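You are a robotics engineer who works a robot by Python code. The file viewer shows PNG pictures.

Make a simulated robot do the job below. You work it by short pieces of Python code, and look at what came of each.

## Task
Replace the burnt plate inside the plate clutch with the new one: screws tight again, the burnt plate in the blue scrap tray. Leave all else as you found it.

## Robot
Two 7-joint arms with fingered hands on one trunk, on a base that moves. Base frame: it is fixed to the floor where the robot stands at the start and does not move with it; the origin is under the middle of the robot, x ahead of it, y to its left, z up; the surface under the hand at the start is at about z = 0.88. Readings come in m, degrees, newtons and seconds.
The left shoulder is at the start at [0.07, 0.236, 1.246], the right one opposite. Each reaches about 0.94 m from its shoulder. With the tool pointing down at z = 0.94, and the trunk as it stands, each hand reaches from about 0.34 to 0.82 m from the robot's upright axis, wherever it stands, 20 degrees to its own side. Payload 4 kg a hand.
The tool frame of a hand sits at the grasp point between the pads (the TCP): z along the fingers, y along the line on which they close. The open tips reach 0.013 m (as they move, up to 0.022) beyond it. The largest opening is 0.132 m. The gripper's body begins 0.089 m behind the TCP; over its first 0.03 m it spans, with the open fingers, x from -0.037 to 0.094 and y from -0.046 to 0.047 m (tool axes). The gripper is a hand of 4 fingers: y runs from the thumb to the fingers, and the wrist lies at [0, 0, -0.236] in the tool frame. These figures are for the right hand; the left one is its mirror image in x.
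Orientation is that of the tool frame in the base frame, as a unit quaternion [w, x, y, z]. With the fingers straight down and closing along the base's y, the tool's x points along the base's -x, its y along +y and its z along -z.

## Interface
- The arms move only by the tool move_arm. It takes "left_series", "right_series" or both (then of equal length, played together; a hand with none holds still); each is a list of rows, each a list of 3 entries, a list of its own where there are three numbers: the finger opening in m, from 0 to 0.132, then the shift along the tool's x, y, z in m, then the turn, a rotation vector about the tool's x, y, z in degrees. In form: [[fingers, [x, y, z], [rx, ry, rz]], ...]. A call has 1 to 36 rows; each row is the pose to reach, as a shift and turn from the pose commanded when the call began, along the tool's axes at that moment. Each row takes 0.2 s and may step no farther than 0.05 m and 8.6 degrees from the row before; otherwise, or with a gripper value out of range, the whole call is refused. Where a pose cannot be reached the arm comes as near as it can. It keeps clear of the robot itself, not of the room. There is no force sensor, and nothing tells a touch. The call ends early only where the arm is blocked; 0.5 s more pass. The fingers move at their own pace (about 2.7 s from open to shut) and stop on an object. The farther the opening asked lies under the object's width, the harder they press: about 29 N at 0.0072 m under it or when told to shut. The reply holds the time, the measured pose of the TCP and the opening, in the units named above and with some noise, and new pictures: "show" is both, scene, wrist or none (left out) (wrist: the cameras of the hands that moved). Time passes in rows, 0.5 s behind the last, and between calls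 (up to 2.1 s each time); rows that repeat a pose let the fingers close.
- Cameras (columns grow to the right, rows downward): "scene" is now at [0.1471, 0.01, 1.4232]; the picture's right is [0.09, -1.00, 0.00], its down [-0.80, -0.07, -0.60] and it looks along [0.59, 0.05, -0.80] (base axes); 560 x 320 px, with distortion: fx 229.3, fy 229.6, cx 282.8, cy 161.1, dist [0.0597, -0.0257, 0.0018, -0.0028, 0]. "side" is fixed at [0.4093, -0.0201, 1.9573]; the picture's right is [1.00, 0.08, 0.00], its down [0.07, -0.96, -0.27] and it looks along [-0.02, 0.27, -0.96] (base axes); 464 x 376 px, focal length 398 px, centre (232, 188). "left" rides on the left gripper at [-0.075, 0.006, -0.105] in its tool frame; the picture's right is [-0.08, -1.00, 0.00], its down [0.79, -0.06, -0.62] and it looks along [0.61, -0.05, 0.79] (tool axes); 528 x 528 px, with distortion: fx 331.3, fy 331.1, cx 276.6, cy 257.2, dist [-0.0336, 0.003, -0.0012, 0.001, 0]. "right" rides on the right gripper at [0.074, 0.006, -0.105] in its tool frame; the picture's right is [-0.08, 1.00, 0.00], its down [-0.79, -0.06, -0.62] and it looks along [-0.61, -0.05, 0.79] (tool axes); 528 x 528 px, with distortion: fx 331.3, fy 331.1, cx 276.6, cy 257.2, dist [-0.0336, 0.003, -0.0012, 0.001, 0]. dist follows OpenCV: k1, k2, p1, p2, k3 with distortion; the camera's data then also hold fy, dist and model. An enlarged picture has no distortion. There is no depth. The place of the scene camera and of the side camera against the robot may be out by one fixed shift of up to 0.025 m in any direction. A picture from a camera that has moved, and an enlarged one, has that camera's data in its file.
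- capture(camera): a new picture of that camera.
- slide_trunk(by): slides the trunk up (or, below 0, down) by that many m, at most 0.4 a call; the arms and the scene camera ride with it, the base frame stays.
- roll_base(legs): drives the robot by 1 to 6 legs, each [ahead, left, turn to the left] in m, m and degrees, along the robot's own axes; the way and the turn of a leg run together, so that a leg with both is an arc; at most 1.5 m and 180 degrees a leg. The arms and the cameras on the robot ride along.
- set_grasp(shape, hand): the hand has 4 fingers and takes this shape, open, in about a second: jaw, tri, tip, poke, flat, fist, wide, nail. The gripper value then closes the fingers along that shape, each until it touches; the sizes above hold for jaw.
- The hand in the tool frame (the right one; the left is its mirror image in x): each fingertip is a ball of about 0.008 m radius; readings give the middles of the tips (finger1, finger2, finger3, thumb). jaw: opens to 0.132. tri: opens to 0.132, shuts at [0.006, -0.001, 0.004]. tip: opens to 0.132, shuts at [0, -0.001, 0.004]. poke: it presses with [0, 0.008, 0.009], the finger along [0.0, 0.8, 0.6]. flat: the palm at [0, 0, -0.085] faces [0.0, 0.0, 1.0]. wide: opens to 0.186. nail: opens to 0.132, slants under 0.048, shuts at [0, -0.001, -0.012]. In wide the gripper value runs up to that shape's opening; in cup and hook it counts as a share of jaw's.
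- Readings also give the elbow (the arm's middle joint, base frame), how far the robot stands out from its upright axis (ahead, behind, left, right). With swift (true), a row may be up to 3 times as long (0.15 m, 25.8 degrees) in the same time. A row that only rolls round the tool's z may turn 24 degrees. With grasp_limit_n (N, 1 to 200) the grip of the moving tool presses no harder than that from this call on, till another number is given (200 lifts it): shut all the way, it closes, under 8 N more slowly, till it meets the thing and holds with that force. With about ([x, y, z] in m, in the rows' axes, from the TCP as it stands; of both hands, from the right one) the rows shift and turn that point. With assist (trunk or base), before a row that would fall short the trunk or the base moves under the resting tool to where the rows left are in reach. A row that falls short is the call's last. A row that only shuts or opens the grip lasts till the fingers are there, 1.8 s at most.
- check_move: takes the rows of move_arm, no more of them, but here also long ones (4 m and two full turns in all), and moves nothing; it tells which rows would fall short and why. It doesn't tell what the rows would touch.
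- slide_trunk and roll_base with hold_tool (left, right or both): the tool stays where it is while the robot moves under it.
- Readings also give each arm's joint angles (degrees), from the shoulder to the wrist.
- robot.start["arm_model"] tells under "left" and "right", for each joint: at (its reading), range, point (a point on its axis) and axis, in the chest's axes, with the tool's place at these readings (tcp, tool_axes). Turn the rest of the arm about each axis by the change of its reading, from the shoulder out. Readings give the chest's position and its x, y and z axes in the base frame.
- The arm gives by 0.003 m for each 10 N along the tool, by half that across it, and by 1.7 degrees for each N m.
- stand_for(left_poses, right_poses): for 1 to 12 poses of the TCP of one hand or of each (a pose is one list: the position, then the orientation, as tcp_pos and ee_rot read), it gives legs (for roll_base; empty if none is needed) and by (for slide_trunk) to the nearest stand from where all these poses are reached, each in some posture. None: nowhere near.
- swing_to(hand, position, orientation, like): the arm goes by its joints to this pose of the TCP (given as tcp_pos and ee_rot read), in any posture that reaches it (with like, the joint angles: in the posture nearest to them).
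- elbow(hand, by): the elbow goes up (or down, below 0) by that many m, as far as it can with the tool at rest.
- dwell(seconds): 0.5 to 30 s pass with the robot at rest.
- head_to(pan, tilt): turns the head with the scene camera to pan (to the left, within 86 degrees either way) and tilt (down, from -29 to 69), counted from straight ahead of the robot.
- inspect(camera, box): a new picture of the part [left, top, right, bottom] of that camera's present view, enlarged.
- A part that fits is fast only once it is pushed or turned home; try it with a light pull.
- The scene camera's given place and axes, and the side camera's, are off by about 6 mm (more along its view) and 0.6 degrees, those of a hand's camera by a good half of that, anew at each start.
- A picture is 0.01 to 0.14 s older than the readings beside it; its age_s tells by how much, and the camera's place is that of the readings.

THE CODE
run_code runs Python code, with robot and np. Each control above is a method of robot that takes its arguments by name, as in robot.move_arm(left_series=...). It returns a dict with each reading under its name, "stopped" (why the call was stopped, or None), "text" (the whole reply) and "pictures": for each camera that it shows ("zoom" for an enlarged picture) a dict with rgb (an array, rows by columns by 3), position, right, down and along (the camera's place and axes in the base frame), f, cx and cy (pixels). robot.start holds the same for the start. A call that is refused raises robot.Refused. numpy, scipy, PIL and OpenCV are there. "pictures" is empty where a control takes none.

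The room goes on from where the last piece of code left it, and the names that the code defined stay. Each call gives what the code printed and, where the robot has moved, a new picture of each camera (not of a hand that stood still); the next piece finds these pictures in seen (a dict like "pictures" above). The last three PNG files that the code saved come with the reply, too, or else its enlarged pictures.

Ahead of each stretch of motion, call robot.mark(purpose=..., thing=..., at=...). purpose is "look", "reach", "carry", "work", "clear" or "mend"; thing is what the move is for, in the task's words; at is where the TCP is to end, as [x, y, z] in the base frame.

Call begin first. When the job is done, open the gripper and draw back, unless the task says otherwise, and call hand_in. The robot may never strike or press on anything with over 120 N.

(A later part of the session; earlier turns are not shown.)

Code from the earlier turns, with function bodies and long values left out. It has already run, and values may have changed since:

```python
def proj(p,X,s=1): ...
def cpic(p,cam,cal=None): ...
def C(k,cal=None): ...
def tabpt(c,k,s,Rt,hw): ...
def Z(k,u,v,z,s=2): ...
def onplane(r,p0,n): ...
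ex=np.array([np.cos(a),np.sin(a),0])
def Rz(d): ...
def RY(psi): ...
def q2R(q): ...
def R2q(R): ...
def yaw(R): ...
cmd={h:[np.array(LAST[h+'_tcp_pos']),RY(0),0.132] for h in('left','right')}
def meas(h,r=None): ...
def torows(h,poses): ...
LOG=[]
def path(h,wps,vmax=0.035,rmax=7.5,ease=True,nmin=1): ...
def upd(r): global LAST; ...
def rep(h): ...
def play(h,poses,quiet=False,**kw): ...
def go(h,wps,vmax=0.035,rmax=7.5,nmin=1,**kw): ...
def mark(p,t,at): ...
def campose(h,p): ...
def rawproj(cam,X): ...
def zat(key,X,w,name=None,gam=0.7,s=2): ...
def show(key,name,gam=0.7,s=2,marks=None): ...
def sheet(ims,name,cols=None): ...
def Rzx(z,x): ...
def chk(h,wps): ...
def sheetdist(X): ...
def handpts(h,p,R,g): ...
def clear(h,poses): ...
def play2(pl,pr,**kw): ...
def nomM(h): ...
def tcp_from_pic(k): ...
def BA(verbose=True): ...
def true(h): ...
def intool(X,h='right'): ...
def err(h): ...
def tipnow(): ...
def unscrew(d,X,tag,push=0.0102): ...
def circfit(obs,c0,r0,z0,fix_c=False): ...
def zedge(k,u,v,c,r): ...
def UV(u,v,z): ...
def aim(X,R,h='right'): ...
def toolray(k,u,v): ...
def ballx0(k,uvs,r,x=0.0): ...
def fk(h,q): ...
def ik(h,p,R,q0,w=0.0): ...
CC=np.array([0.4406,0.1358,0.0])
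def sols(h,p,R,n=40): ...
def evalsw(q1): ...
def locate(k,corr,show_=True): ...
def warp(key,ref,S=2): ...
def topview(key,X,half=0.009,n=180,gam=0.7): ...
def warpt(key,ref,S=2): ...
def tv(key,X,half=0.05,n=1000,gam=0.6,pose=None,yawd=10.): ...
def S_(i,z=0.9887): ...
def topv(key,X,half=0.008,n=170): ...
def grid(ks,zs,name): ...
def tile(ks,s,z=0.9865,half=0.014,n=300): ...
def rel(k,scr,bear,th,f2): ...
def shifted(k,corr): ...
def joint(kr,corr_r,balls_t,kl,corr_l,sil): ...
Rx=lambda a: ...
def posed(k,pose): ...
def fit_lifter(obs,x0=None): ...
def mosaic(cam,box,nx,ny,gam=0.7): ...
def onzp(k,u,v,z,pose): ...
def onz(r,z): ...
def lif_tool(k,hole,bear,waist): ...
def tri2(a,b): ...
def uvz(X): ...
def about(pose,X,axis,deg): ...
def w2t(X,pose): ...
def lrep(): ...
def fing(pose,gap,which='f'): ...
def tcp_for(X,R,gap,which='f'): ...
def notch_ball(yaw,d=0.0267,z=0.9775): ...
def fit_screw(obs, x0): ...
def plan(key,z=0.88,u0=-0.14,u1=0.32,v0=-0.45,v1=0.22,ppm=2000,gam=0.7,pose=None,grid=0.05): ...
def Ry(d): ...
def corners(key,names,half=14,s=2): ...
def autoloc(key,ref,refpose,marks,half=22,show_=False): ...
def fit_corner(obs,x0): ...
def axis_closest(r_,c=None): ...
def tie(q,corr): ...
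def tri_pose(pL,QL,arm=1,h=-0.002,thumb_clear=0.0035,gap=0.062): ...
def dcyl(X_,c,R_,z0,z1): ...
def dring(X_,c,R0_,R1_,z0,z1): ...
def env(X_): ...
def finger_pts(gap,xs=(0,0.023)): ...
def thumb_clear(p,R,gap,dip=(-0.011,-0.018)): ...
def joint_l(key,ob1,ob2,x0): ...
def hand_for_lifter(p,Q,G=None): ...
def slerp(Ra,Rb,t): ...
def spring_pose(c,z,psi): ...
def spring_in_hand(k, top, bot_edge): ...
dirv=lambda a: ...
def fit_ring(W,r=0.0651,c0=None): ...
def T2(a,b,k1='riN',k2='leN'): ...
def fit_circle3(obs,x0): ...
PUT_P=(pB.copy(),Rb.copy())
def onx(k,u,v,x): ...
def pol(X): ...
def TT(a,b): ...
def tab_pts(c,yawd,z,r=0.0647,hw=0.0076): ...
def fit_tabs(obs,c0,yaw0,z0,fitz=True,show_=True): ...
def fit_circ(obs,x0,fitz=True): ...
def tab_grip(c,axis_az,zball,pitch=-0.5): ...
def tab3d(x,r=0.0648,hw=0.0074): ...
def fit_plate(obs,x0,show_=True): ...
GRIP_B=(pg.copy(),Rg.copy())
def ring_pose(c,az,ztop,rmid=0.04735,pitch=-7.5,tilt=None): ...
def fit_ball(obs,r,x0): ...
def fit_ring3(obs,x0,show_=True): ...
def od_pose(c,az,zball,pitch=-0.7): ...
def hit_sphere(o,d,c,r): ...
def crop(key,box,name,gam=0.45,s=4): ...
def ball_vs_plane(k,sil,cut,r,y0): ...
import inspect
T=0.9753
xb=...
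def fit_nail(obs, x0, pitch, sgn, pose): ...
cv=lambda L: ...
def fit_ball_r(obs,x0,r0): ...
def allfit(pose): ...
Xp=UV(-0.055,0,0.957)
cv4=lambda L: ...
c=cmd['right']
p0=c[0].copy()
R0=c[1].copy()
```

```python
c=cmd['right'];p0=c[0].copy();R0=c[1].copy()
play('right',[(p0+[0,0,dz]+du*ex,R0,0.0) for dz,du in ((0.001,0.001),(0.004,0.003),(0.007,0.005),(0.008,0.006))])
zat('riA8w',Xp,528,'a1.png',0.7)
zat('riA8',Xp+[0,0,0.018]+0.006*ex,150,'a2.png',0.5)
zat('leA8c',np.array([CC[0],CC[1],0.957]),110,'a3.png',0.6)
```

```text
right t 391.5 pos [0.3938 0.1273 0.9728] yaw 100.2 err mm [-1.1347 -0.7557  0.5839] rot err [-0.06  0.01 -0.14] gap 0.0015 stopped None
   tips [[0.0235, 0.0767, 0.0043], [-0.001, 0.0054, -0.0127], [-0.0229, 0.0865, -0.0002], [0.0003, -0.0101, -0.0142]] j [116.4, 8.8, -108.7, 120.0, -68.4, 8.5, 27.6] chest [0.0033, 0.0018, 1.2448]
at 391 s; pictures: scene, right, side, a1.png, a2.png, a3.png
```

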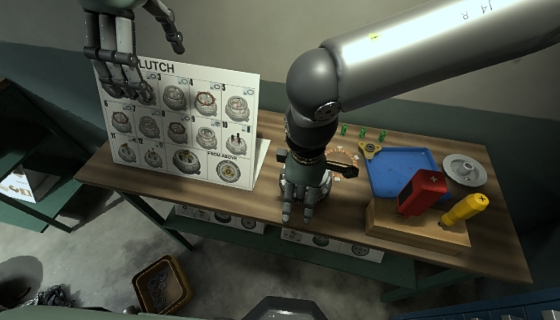

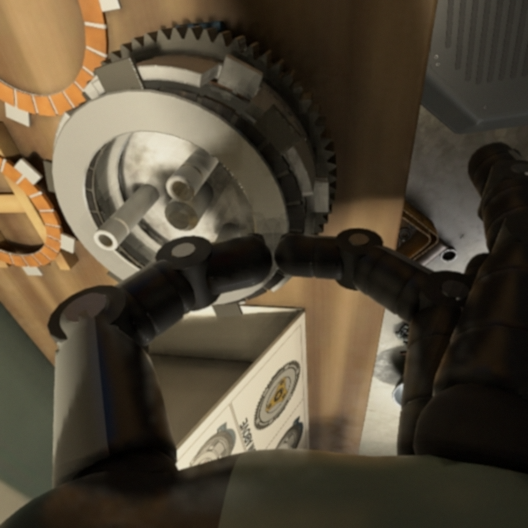

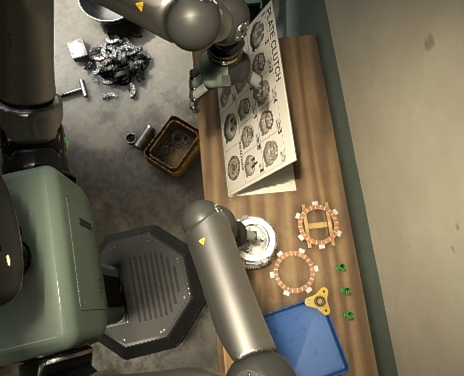

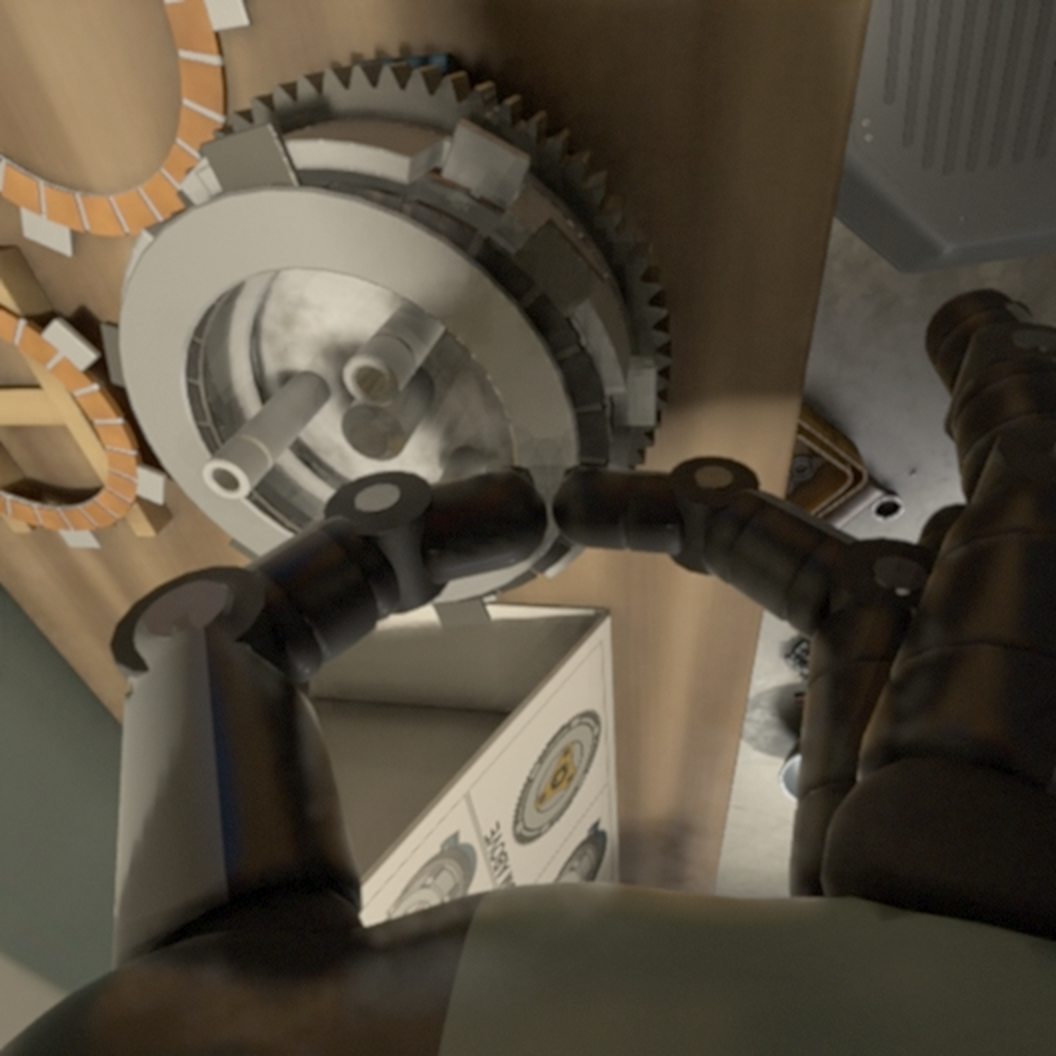

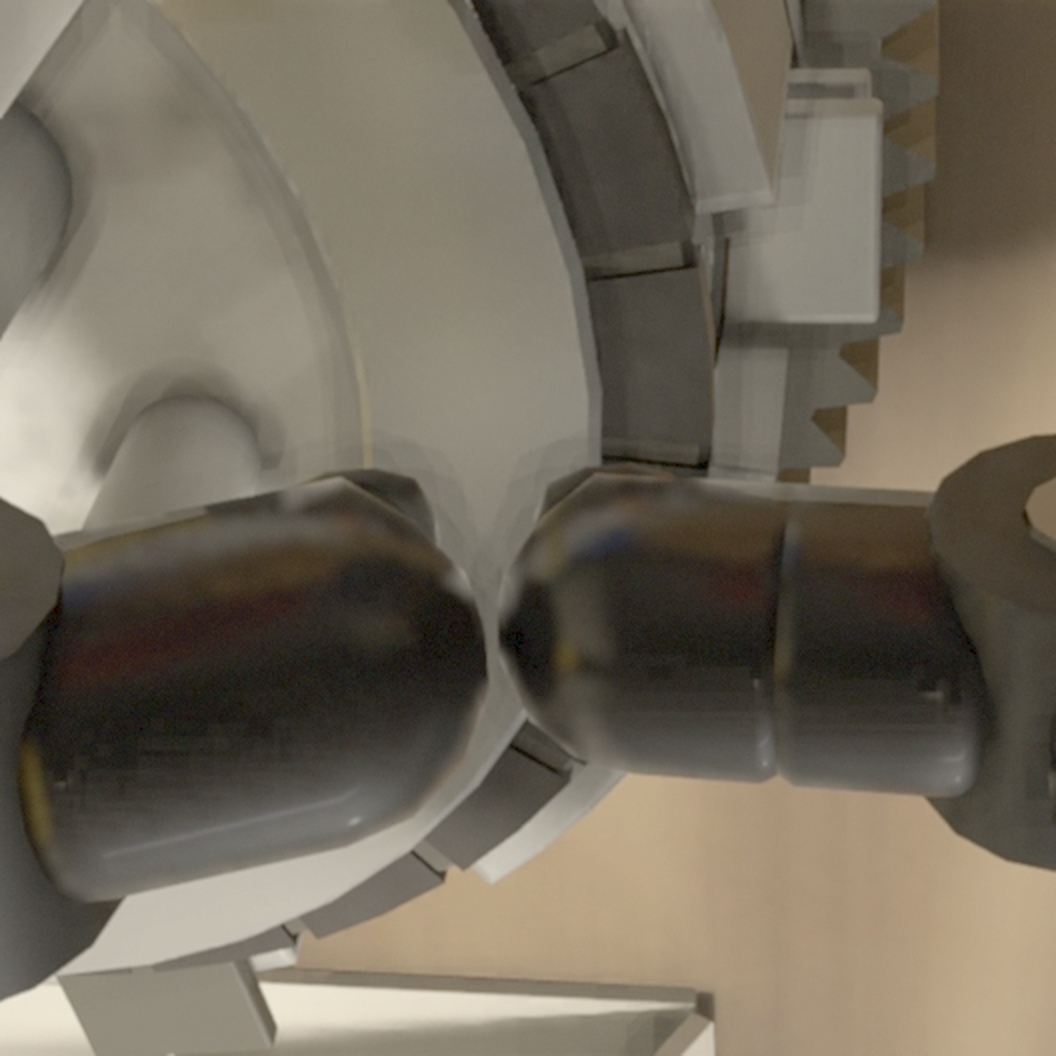

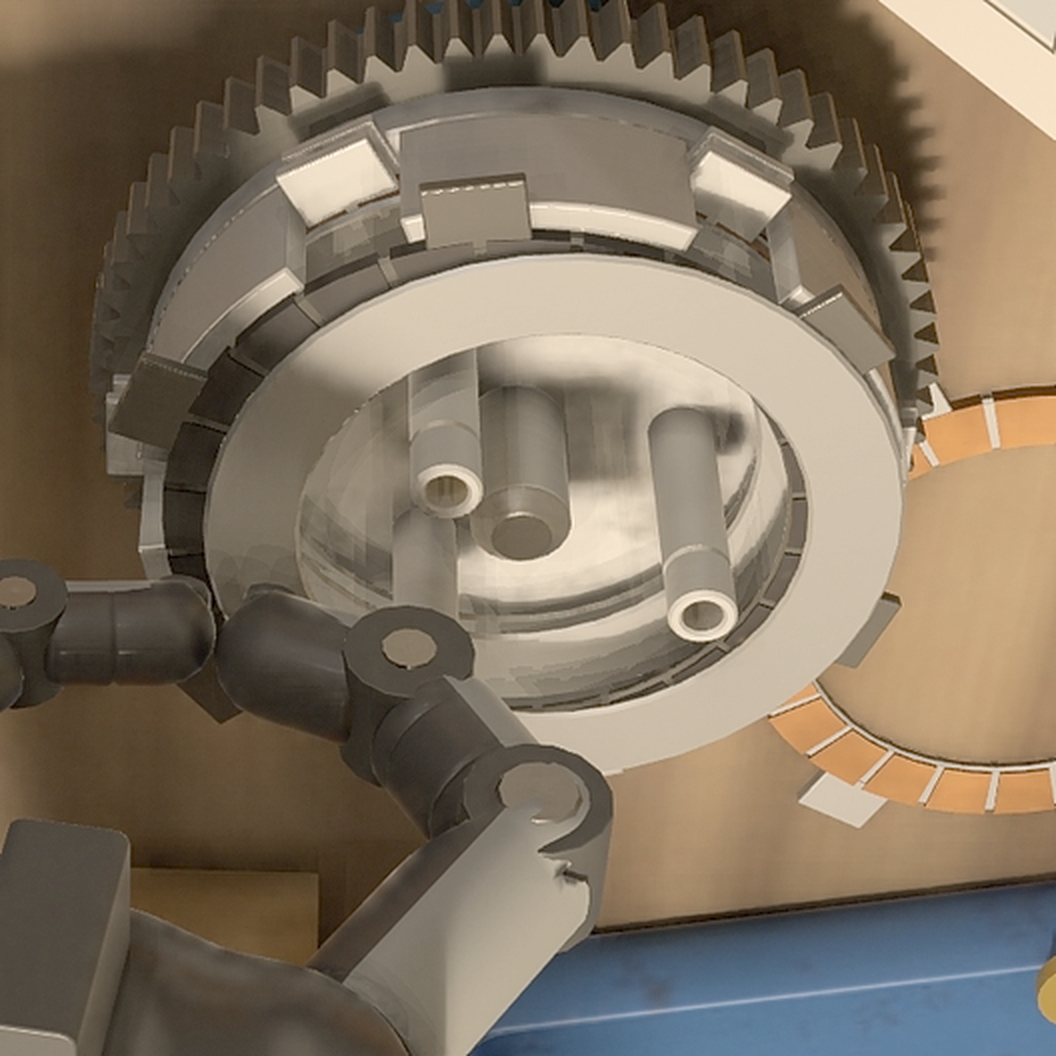

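```python
pose=locate('riA8w',[(S_(0,T),227,479),(S_(2,T),371,381)])
qr=posed('riA8w',pose)
ql=tie(C('leA8c'),[(S_(1,T),447,490),(S_(0,T),702,615)])
xb=fit_plate([(qr,[(200,148),(272,124),(440,628),(490,623)]),
              (ql,[(421,191),(526,183),(840,292),(895,357),(901,603),(857,668),(222,722),(108,425),(143,360)])],xb)
xs,ns=fit_ring3([(ql,0.0546,[(212,520),(225,440),(290,350),(420,282),(560,260),(700,285),(820,355),(902,510),(870,620),(770,715),(640,768)]),(ql,0.0401,[(812,500),(790,420),(700,355),(570,334),(420,365),(320,450),(297,520),(770,615),(680,685)]),
   (qr,0.0546,[(122,330),(150,240),(280,188),(420,225),(530,330),(575,440),(150,455),(230,535)]),(qr,0.0401,[(185,370),(215,300),(300,269),(420,305),(500,400)])],np.r_[CC[:2],0.958,0,0])
for l,c_ in LOG[-140:]:
    pass
print([(l['time_s'],l['right_finger_gap'],round(c_['right'][2],3)) for l,c_ in LOG[-45:]])
print(GRIP_B,PUT_P)
```

```text
locate: shift mm [ 1.3027 -0.482   0.1789] yaw -0.23 res [-0.1 -0.2  0.1  0.2]
tie mm [ 1.17 -0.2 ] [ 0.   0.1 -0.  -0.1]
plate: centre [ -1.2   1.5 956.5] tilt [ 0.63 -0.01] yaw 49.75 res [ 0.9 -2.2 -3.1  0.3  3.3 -0.7 -0.7  1.1  0.3  0.2 -2.1 -1.9  4.3  1.2  1.3 -1.5  0.6  2.8 -0.1 -1.4 -2.7 -1.5  0.   3.4 -1.  -0.6]
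ring: centre [  5.    0.6 958.8] slope up along u,v (deg) [-0.7  0.5] res [-1.3 -0.1  0.6 -0.2 -0.7 -1.8 -2.2 -0.5  0.1  0.2  0.6  0.2  1.8  1.2 -0.   0.3  0.3  0.  -0.7 -0.3 -0.7  0.3 -0.   0.1 -1.  -0.5  1.9 -0.3 -0.6
 -0.3 -0.1  0.5 -0.2]
[(322.5, 0.0378, 0.037), (323.6, 0.05, 0.05), (324.5, 0.1319, 0.132), (328.2, 0.1316, np.float64(0.132)), (329.5, 0.1316, 0.132), (331.6, 0.1288, 0.12), (332.8, 0.1268, 0.12), (334.8, 0.1319, 0.132), (335.7, 0.132, 0.132), (336.6, 0.132, 0.132), (338.3, 0.1289, 0.118), (339.4, 0.1291, 0.118), (340.2, 0.1291, 0.118), (342.2, 0.1291, 0.118), (342.6, 0.129, 0.118), (343.5, 0.1302, 0.132), (347.2, 0.0278, 0.027), (348.5, 0.0279, 0.027), (351.0, 0.0099, 0.004), (352.0, 0.0095, 0.004), (352.7, 0.0094, 0.004), (354.8, 0.0224, 0.024), (358.4, 0.1182, 0.118), (360.7, 0.1056, 0.104), (361.8, 0.1028, 0.104), (362.8, 0.1025, 0.104), (366.4, 0.1058, 0.095), (367.5, 0.1093, 0.095), (368.4, 0.1093, 0.095), (369.2, 0.1093, 0.095), (370.7, 0.1179, 0.115), (372.6, 0.106, 0.095), (373.2, 0.1094, 0.095), (374.2, 0.1028, 0.095), (375.8, 0.1299, 0.128), (377.9, 0.1082, 0.095), (378.6, 0.1086, 0.095), (379.9, 0.1008, 0.095), (380.8, 0.1313, 0.132), (384.3, 0.0252, 0.024), (385.6, 0.0241, 0.024), (387.9, 0.0046, 0.0), (388.9, 0.0046, 0.0), (390.2, 0.0051, 0.0), (391.5, 0.0015, 0.0)]
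(array([0.4409, 0.1372, 0.9465]), array([[ 0.182 , -0.9833, -0.0086],
       [-0.9833, -0.182 , -0.0016],
       [ 0.    ,  0.0087, -1.    ]])) (array([ 0.6678, -0.253 ,  0.9165]), array([[ 0.1736, -0.9844, -0.0292],
       [-0.9848, -0.1736, -0.0052],
       [ 0.    ,  0.0297, -0.9996]]))
at 391 s; pictures: none, as the robot has not moved
```

```python
Bp=UV(0.155,-0.425,0.902)
zat('scB1',Bp,140,'a1.png',0.7)
zat('siB1',UV(0.13,-0.2,0.9),232,'a2.png',0.7)
zat('leB1',UV(0.15,-0.1,0.9),300,'a3.png',0.7)
```

```text
at 391 s; pictures: a1.png, a2.png, a3.png
```

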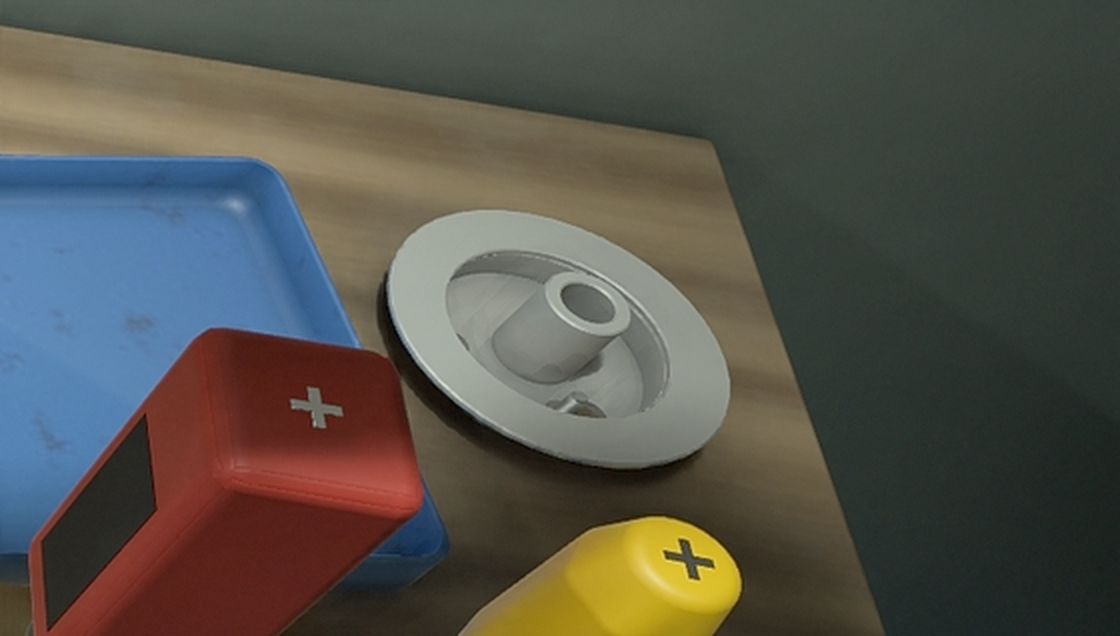

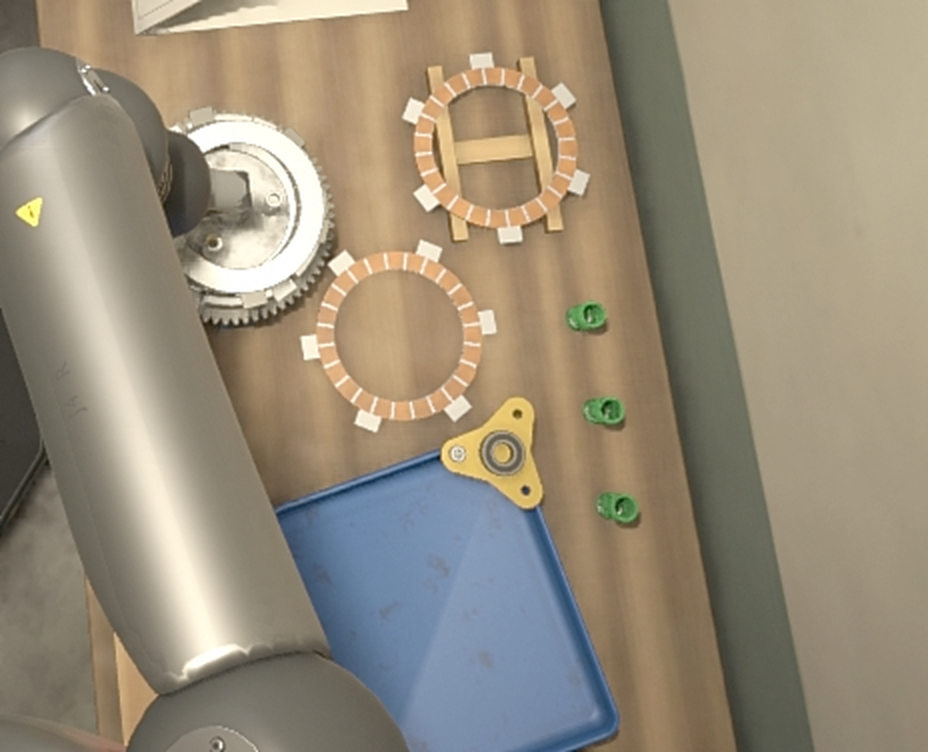

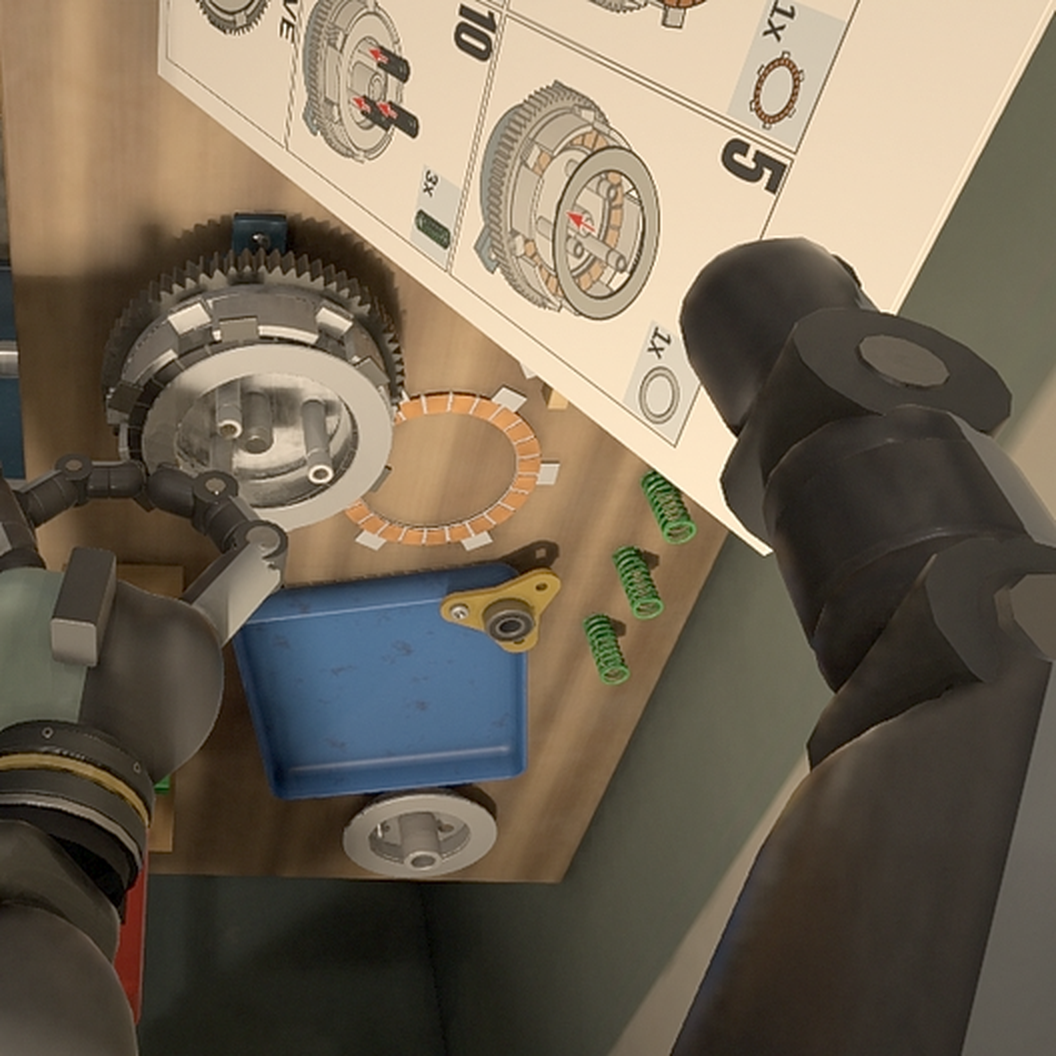

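```python
Et=np.array([-0.0017,-0.0012,0.0006])
azb=xb[5]+120
cb=xb[:3]+0.0007*dirv(azb-90)
pg,Rg=od_pose(cb,azb,0.9561-0.0007,-0.5);pg=pg-Et
print(pg,yaw(Rg))
mark('reach','burnt plate',pg)
c=cmd['right']
w=path('right',[(c[0]+[0.004,0,0.014],c[1],0.132),(np.r_[(c[0][:2]*0.4+pg[:2]*0.6),0.997],RY(88)@Rx(3),0.132),(np.r_[pg[:2],0.997],Rg,0.132)],vmax=0.007,rmax=3)
w=[(p,R,min(0.132,0.012*(i+1))) for i,(p,R,g) in enumerate(w)]
print(len(w))
w+=[(np.r_[pg[:2],z],Rg,0.132) for z in (0.994,0.988,0.980,0.973,pg[2]+0.0085,pg[2]+0.007)]
play('right',w)
X=np.array([CC[0],CC[1],0.957])
zat('riA9w',X,528,'a1.png',0.7)
zat('leA9c',X,130,'a3.png',0.6)
```

```text
[0.441  0.1379 0.9591] -179.95050707327758
36
right t 400.6 pos [0.4394 0.1395 0.9675] yaw -179.9 err mm [-1.6089  1.6472  1.4029] rot err [-0.16 -0.24  0.05] gap 0.1307 stopped None
   tips [[0.0227, 0.1029, -0.0115], [-0.0004, 0.0731, 0.0045], [-0.0233, 0.0962, -0.0066], [-0.0004, -0.0747, 0.0032]] j [117.6, 15.3, -116.9, 112.9, -55.5, 14.0, -64.7] chest [0.0029, 0.002, 1.2452]
at 401 s; pictures: scene, right, side, a1.png, a3.png
```

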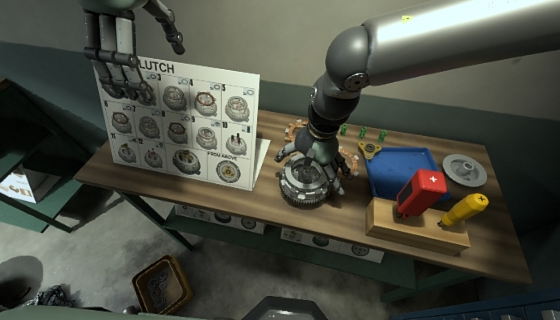

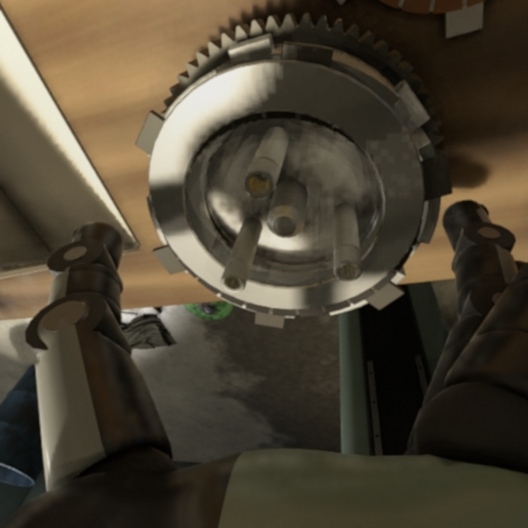

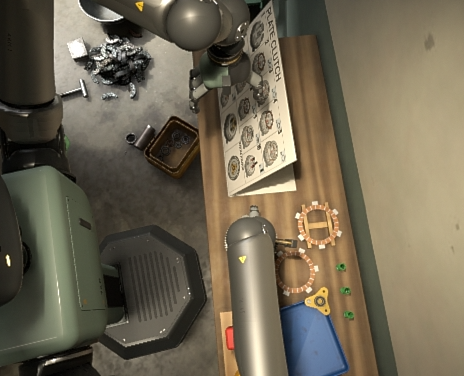

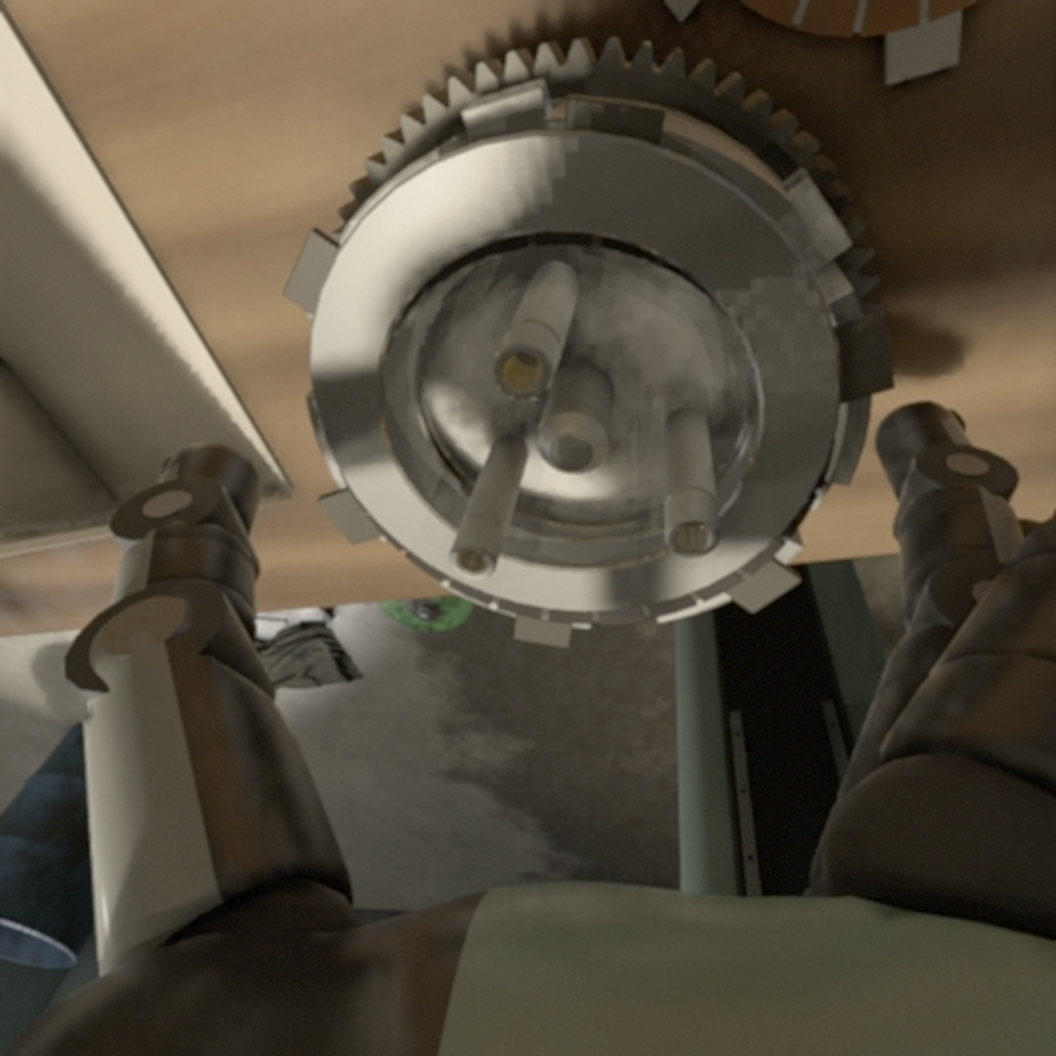

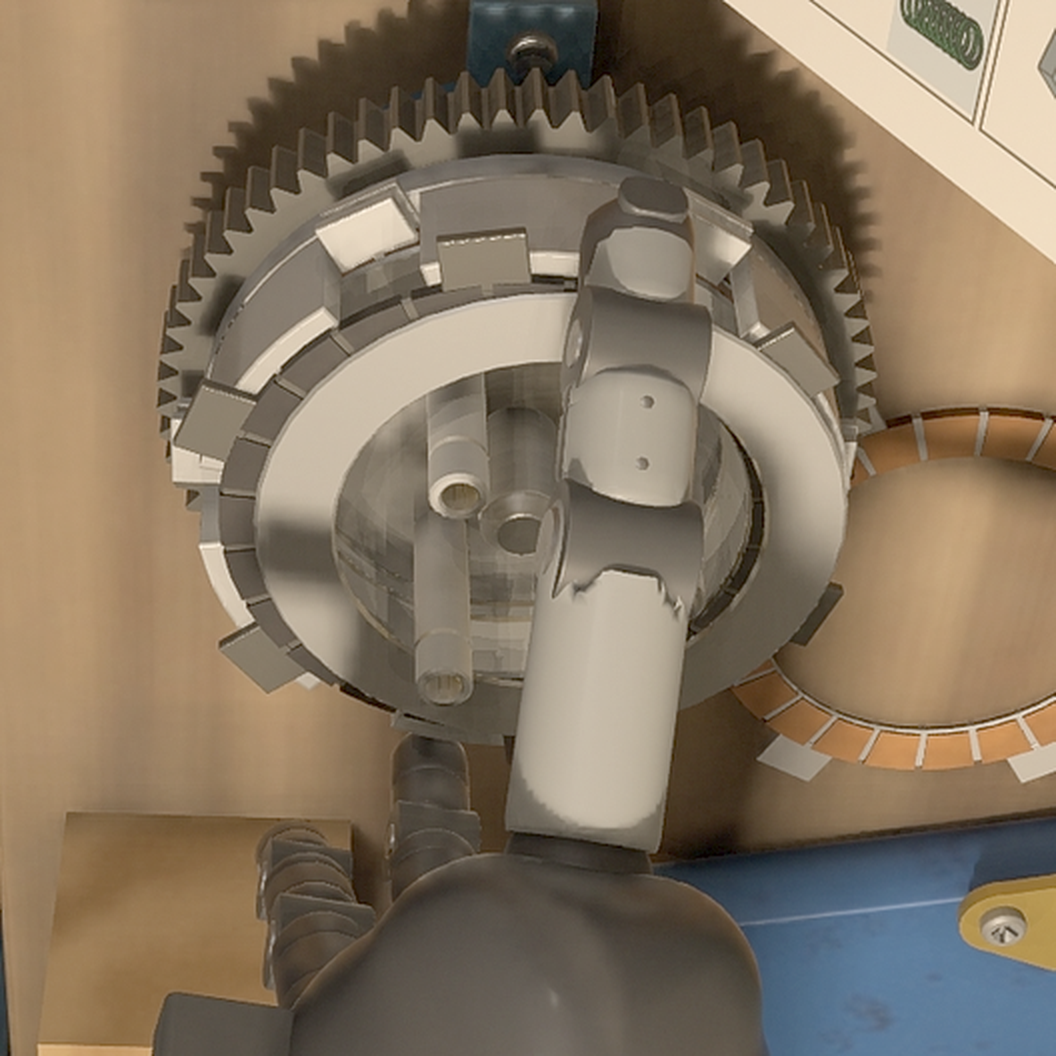

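```python
print(xb,azb,yaw(RY(79.7)),yaw(Rg))
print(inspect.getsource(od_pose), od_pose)
print(od_pose(cb,169.7,0.9554,-0.5))
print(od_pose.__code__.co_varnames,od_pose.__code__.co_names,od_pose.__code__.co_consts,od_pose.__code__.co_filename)
```

```text
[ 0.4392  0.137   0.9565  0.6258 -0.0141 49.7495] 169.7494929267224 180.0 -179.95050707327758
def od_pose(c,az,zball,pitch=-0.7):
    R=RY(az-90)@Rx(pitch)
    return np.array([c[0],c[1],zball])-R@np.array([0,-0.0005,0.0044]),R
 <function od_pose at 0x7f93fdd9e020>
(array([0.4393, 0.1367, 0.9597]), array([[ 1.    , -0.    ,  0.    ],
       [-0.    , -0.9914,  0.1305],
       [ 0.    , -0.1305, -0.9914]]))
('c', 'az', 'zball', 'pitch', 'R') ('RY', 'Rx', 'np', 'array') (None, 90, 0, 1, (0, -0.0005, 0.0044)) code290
at 401 s; pictures: none, as the robot has not moved
```

```python
import types,builtins
dep={}
def names(co):
    s=set(co.co_names)
    for k in co.co_consts:
        if isinstance(k,types.CodeType): s|=names(k)
    return s
G_=globals()
for n_,f_ in list(G_.items()):
    if isinstance(f_,types.FunctionType) and f_.__code__.co_filename.startswith('code'):
        for m_ in names(f_.__code__):
            if m_ in G_ and not isinstance(G_[m_],(types.FunctionType,types.ModuleType,type)): dep.setdefault(m_,[]).append(n_)
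print(dep)
```

```text
{'robot': ['zoom', 'play', 'mark', 'rawproj', 'chk', 'play2', 'true'], 'CAL': ['cpic', 'BA'], 'T': ['cpic', 'torows', 'path', 'rep', 'intool', 'fk', 'nomM', 'tcp_from_pic', 'slerp', 'toolray', 'ik', 'warp', 'warpt', 'tv', 'rel', 'posed', 'w2t', 'hand_for_lifter', 'fit_nail'], 'P': ['C', 'BA', 'zat', 'show', 'crop', 'tcp_from_pic', 'true', 'warp', 'topview', 'warpt', 'tv', 'plan', 'autoloc'], 'CAMOF': ['C', 'BA', 'zat', 'tcp_from_pic'], 'OBS': ['BA'], 'VIEW': ['BA'], 'SIL': ['BA'], 'x': ['BA', 'circfit', 'ballx0', 'ik', 'locate', 'f', 'rel', 'shifted', 'joint', 'fit_lifter', 'lif_tool', 'fit_screw', 'fit_corner', 'tie', 'joint_l', 'spring_in_hand', 'fit_ring', 'fit_circle3', 'fit_tabs', 'fit_circ', 'fit_plate', 'fit_ball', 'fit_ring3', 'ball_vs_plane', 'fit_nail', 'fit_ball_r'], 'R0': ['RY'], 'LAST': ['meas', 'upd', 'rep', 'fk', 'unscrew'], 'cmd': ['torows', 'path', 'upd', 'rep', 'play', 'play2', 'err', 'unscrew'], 'items': ['upd', 'joint', 'tab3d'], 'LOG': ['upd'], 'SIZE': ['zat'], 'AM': ['fk', 'ik', 'sols'], 'ey': ['sheetdist', 'UV', 'uvz', 'lrep', 'plan', 'autoloc', 'fit_ring3'], 'OFF': ['tcp_from_pic'], 'TIP': ['tipnow'], 'R_': ['unscrew'], 'ex': ['UV', 'uvz', 'lrep', 'plan', 'autoloc', 'fit_ring3'], 'CC': ['UV', 'rel', 'fit_lifter', 'uvz', 'plan', 'axis_closest', 'env'], 'ERR': ['aim'], 'rng': ['sols'], 'p0_': ['evalsw'], 'q0': ['evalsw'], 'SCW': ['S_', 'grid', 'tile', 'rel'], 'LM': ['fit_lifter', 'lrep', 'joint_l'], 'QL': ['lrep'], 'pL': ['lrep'], 'pts': ['corners'], 'SGN': ['tri_pose'], 'GL': ['hand_for_lifter'], 'SB': ['spring_pose'], 'qS': ['TT'], 'qL': ['TT'], 'bf': ['allfit'], 'bt': ['allfit'], 'ql3': ['allfit']}
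at 401 s; pictures: none, as the robot has not moved
```

```python
R0=np.diag([-1.,1.,-1.])
def RY(psi): return Rz(psi)@np.diag([-1.,1.,-1.])
print(yaw(RY(79.7)))
azb=xb[5]+180
cb=xb[:3]+0.0027*dirv(azb+90)
pg,Rg=od_pose(cb,azb,0.9561-0.0007,-0.5);pg=pg-Et
print(pg,yaw(Rg),Rg[:,0],dirv(azb+90))
assert abs(yaw(Rg)-139.7)<1
mark('mend','burnt plate',pg)
go('right',[(pg+[0,0,0.010],RY(165)@Rx(1),0.132),(pg+[0,0,0.007],Rg,0.132)],rmax=7.5)
X=np.array([CC[0],CC[1],0.957])
zat('riA9w',X,528,'a1.png',0.7)
zat('leA9c',X,130,'a3.png',0.6)
```

```text
79.7
[0.4426 0.1361 0.9592] 139.7494929267224 [ 0.7632 -0.6461  0.    ] [ 0.7632 -0.6461  0.    ]
right t 402.5 pos [0.4403 0.135  0.9674] yaw 139.7 err mm [-2.3459 -1.1372  1.1958] rot err [-0.09 -0.27 -0.1 ] gap 0.1307 stopped None
   tips [[0.0227, 0.1029, -0.0115], [-0.0004, 0.0731, 0.0045], [-0.0233, 0.0962, -0.0066], [-0.0004, -0.0747, 0.0032]] j [114.9, 10.3, -113.3, 106.5, -65.7, 18.5, -26.5] chest [0.0028, 0.0024, 1.2451]
at 402 s; pictures: scene, right, side, a1.png, a3.png
```

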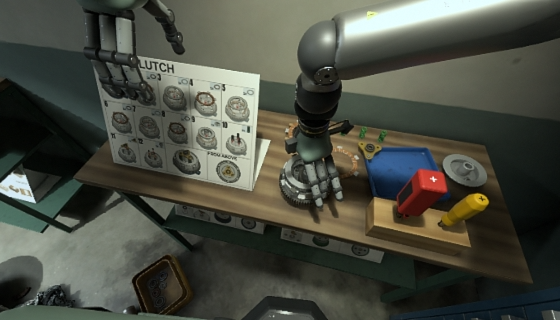

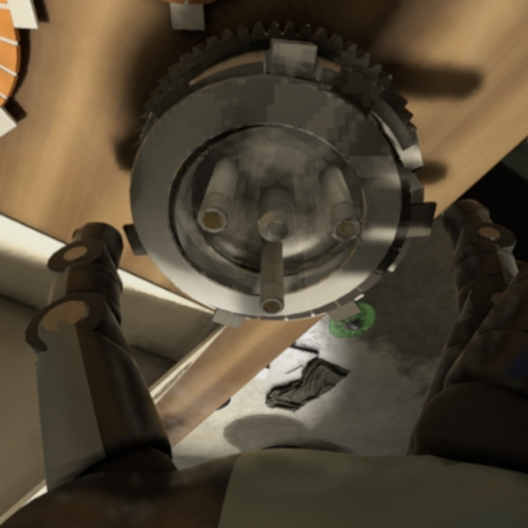

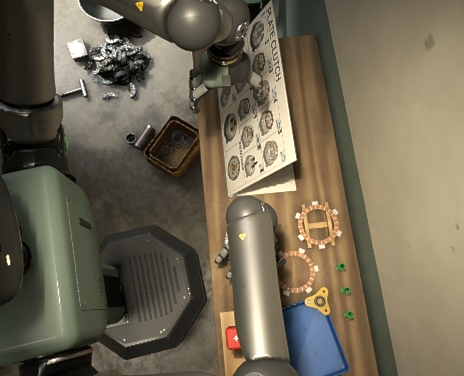

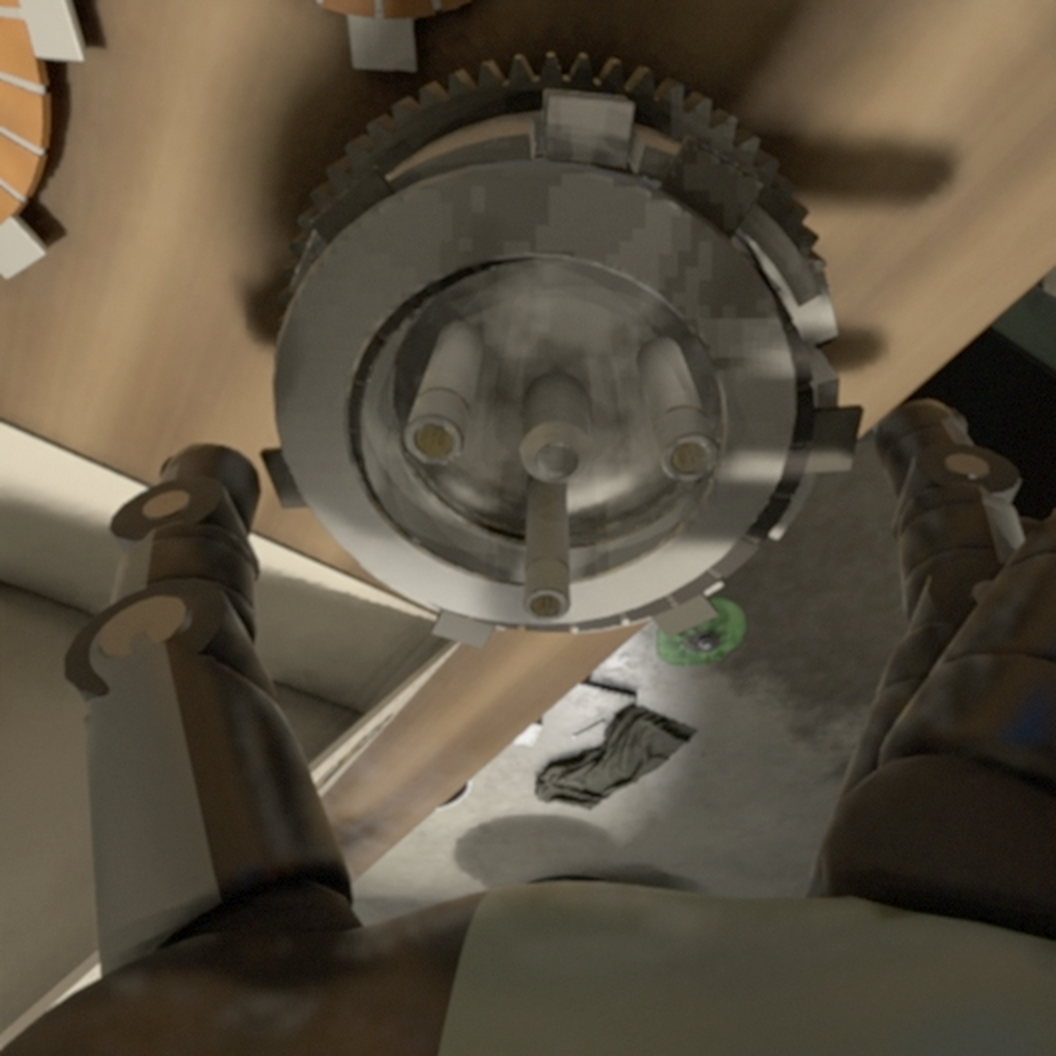

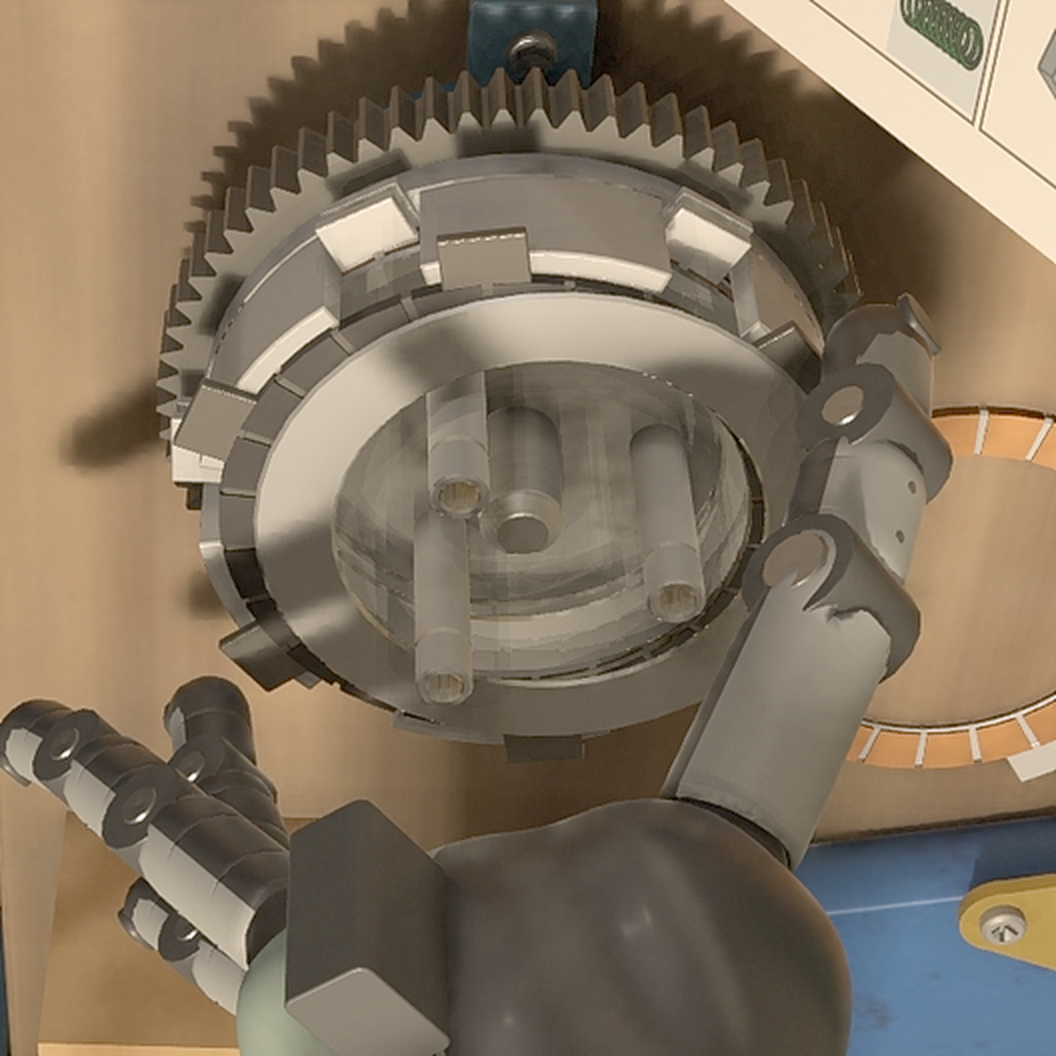

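```python
TB=tab3d(xb)[0]
T_=0.9753
pose=locate('riA9w',[(S_(0,T_),434,441),(S_(2,T_),688,458),(S_(1,T_),546,604),(TB[(3,'p')],862,407),(TB[(3,'m')],852,469),(TB[(0,'m')],262,452),(TB[(0,'p')],282,507),(TB[(1,'m')],433,633),(TB[(1,'p')],485,646)])
print('true-cmd',(pose[0]-cmd['right'][0])*1000, 'tcp',uvz(pose[0]))
print('burnt in tool',w2t(xb[:3],pose)*1000,'steel',w2t(xs[:3],pose)*1000)
xb2=fit_plate([(posed('riA9w',pose),[(862,407),(852,469),(262,452),(282,507),(433,633),(485,646),(718,617),(670,636)]),(tie(C('leA9c'),[(S_(1,T_),460,496),(S_(0,T_),675,600),(S_(2,T_),444,684)]),[(438,243),(526,234),(794,328),(173,440),(203,386),(218,648),(268,693),(507,762),(584,758)])],xb)
print('burnt in tool',w2t(xb2[:3],pose)*1000)
```

```text
locate: shift mm [1.3417 0.0823 0.0074] yaw -0.26 res [ 2.8 -2.6  2.3 -1.4  1.6 -1.7  0.4  1.4 -3.5 -1.8 -2.6  3.2  0.6  2.2 -1.   0.  -2.4  1.9]
true-cmd [-1.1969 -2.2349  0.8169] tcp [  0.5  -2.  967. ]
burnt in tool [-3.7776 -0.9987 10.5521] steel [ 0.8016 -5.2234  8.1843]
tie mm [ 1.15 -0.13] [-0.2 -1.2  0.4  0.3 -0.2  1. ]
plate: centre [ -1.2   1.2 956.4] tilt [0.35 0.3 ] yaw 49.67 res [ 2.3  1.8 -1.9 -1.3 -1.2  0.8  1.8 -0.1 -0.5 -1.4 -2.1  0.9  0.1 -2.5 -0.6 -0.1  0.3 -0.3 -1.  -0.1  1.3  0.  -0.   4.4 -1.1 -0.2  0.8  0.6 -1.4
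 -1.2  1.3  1.  -1.9 -1.4]
burnt in tool [-3.5897 -0.7984 10.6095]
at 402 s; pictures: none, as the robot has not moved
```

```python
c=cmd['right'];pg=c[0]+c[1]@np.array([-0.0009,-0.0005,0])+[0,0,-0.0069]
mark('reach','burnt plate',pg)
play('right',[(pg+[0,0,0.004],Rg,0.132),(pg+[0,0,0.001],Rg,0.132),(pg,Rg,0.132)])
X=np.array([CC[0],CC[1],0.957])
zat('riA10w',X,528,'a1.png',0.7)
zat('leA10c',X,130,'a3.png',0.6)
```

```text
right t 403.5 pos [0.4406 0.1368 0.9593] yaw 139.8 err mm [-1.6821 -0.3003  0.0002] rot err [ 0.06 -0.2   0.01] gap 0.1307 stopped None
   tips [[0.0227, 0.1029, -0.0115], [-0.0004, 0.0731, 0.0045], [-0.0233, 0.0962, -0.0066], [-0.0004, -0.0747, 0.0032]] j [114.1, 9.8, -113.7, 106.1, -65.3, 17.7, -26.5] chest [0.0029, 0.0021, 1.2451]
at 404 s; pictures: scene, right, side, a1.png, a3.png
```

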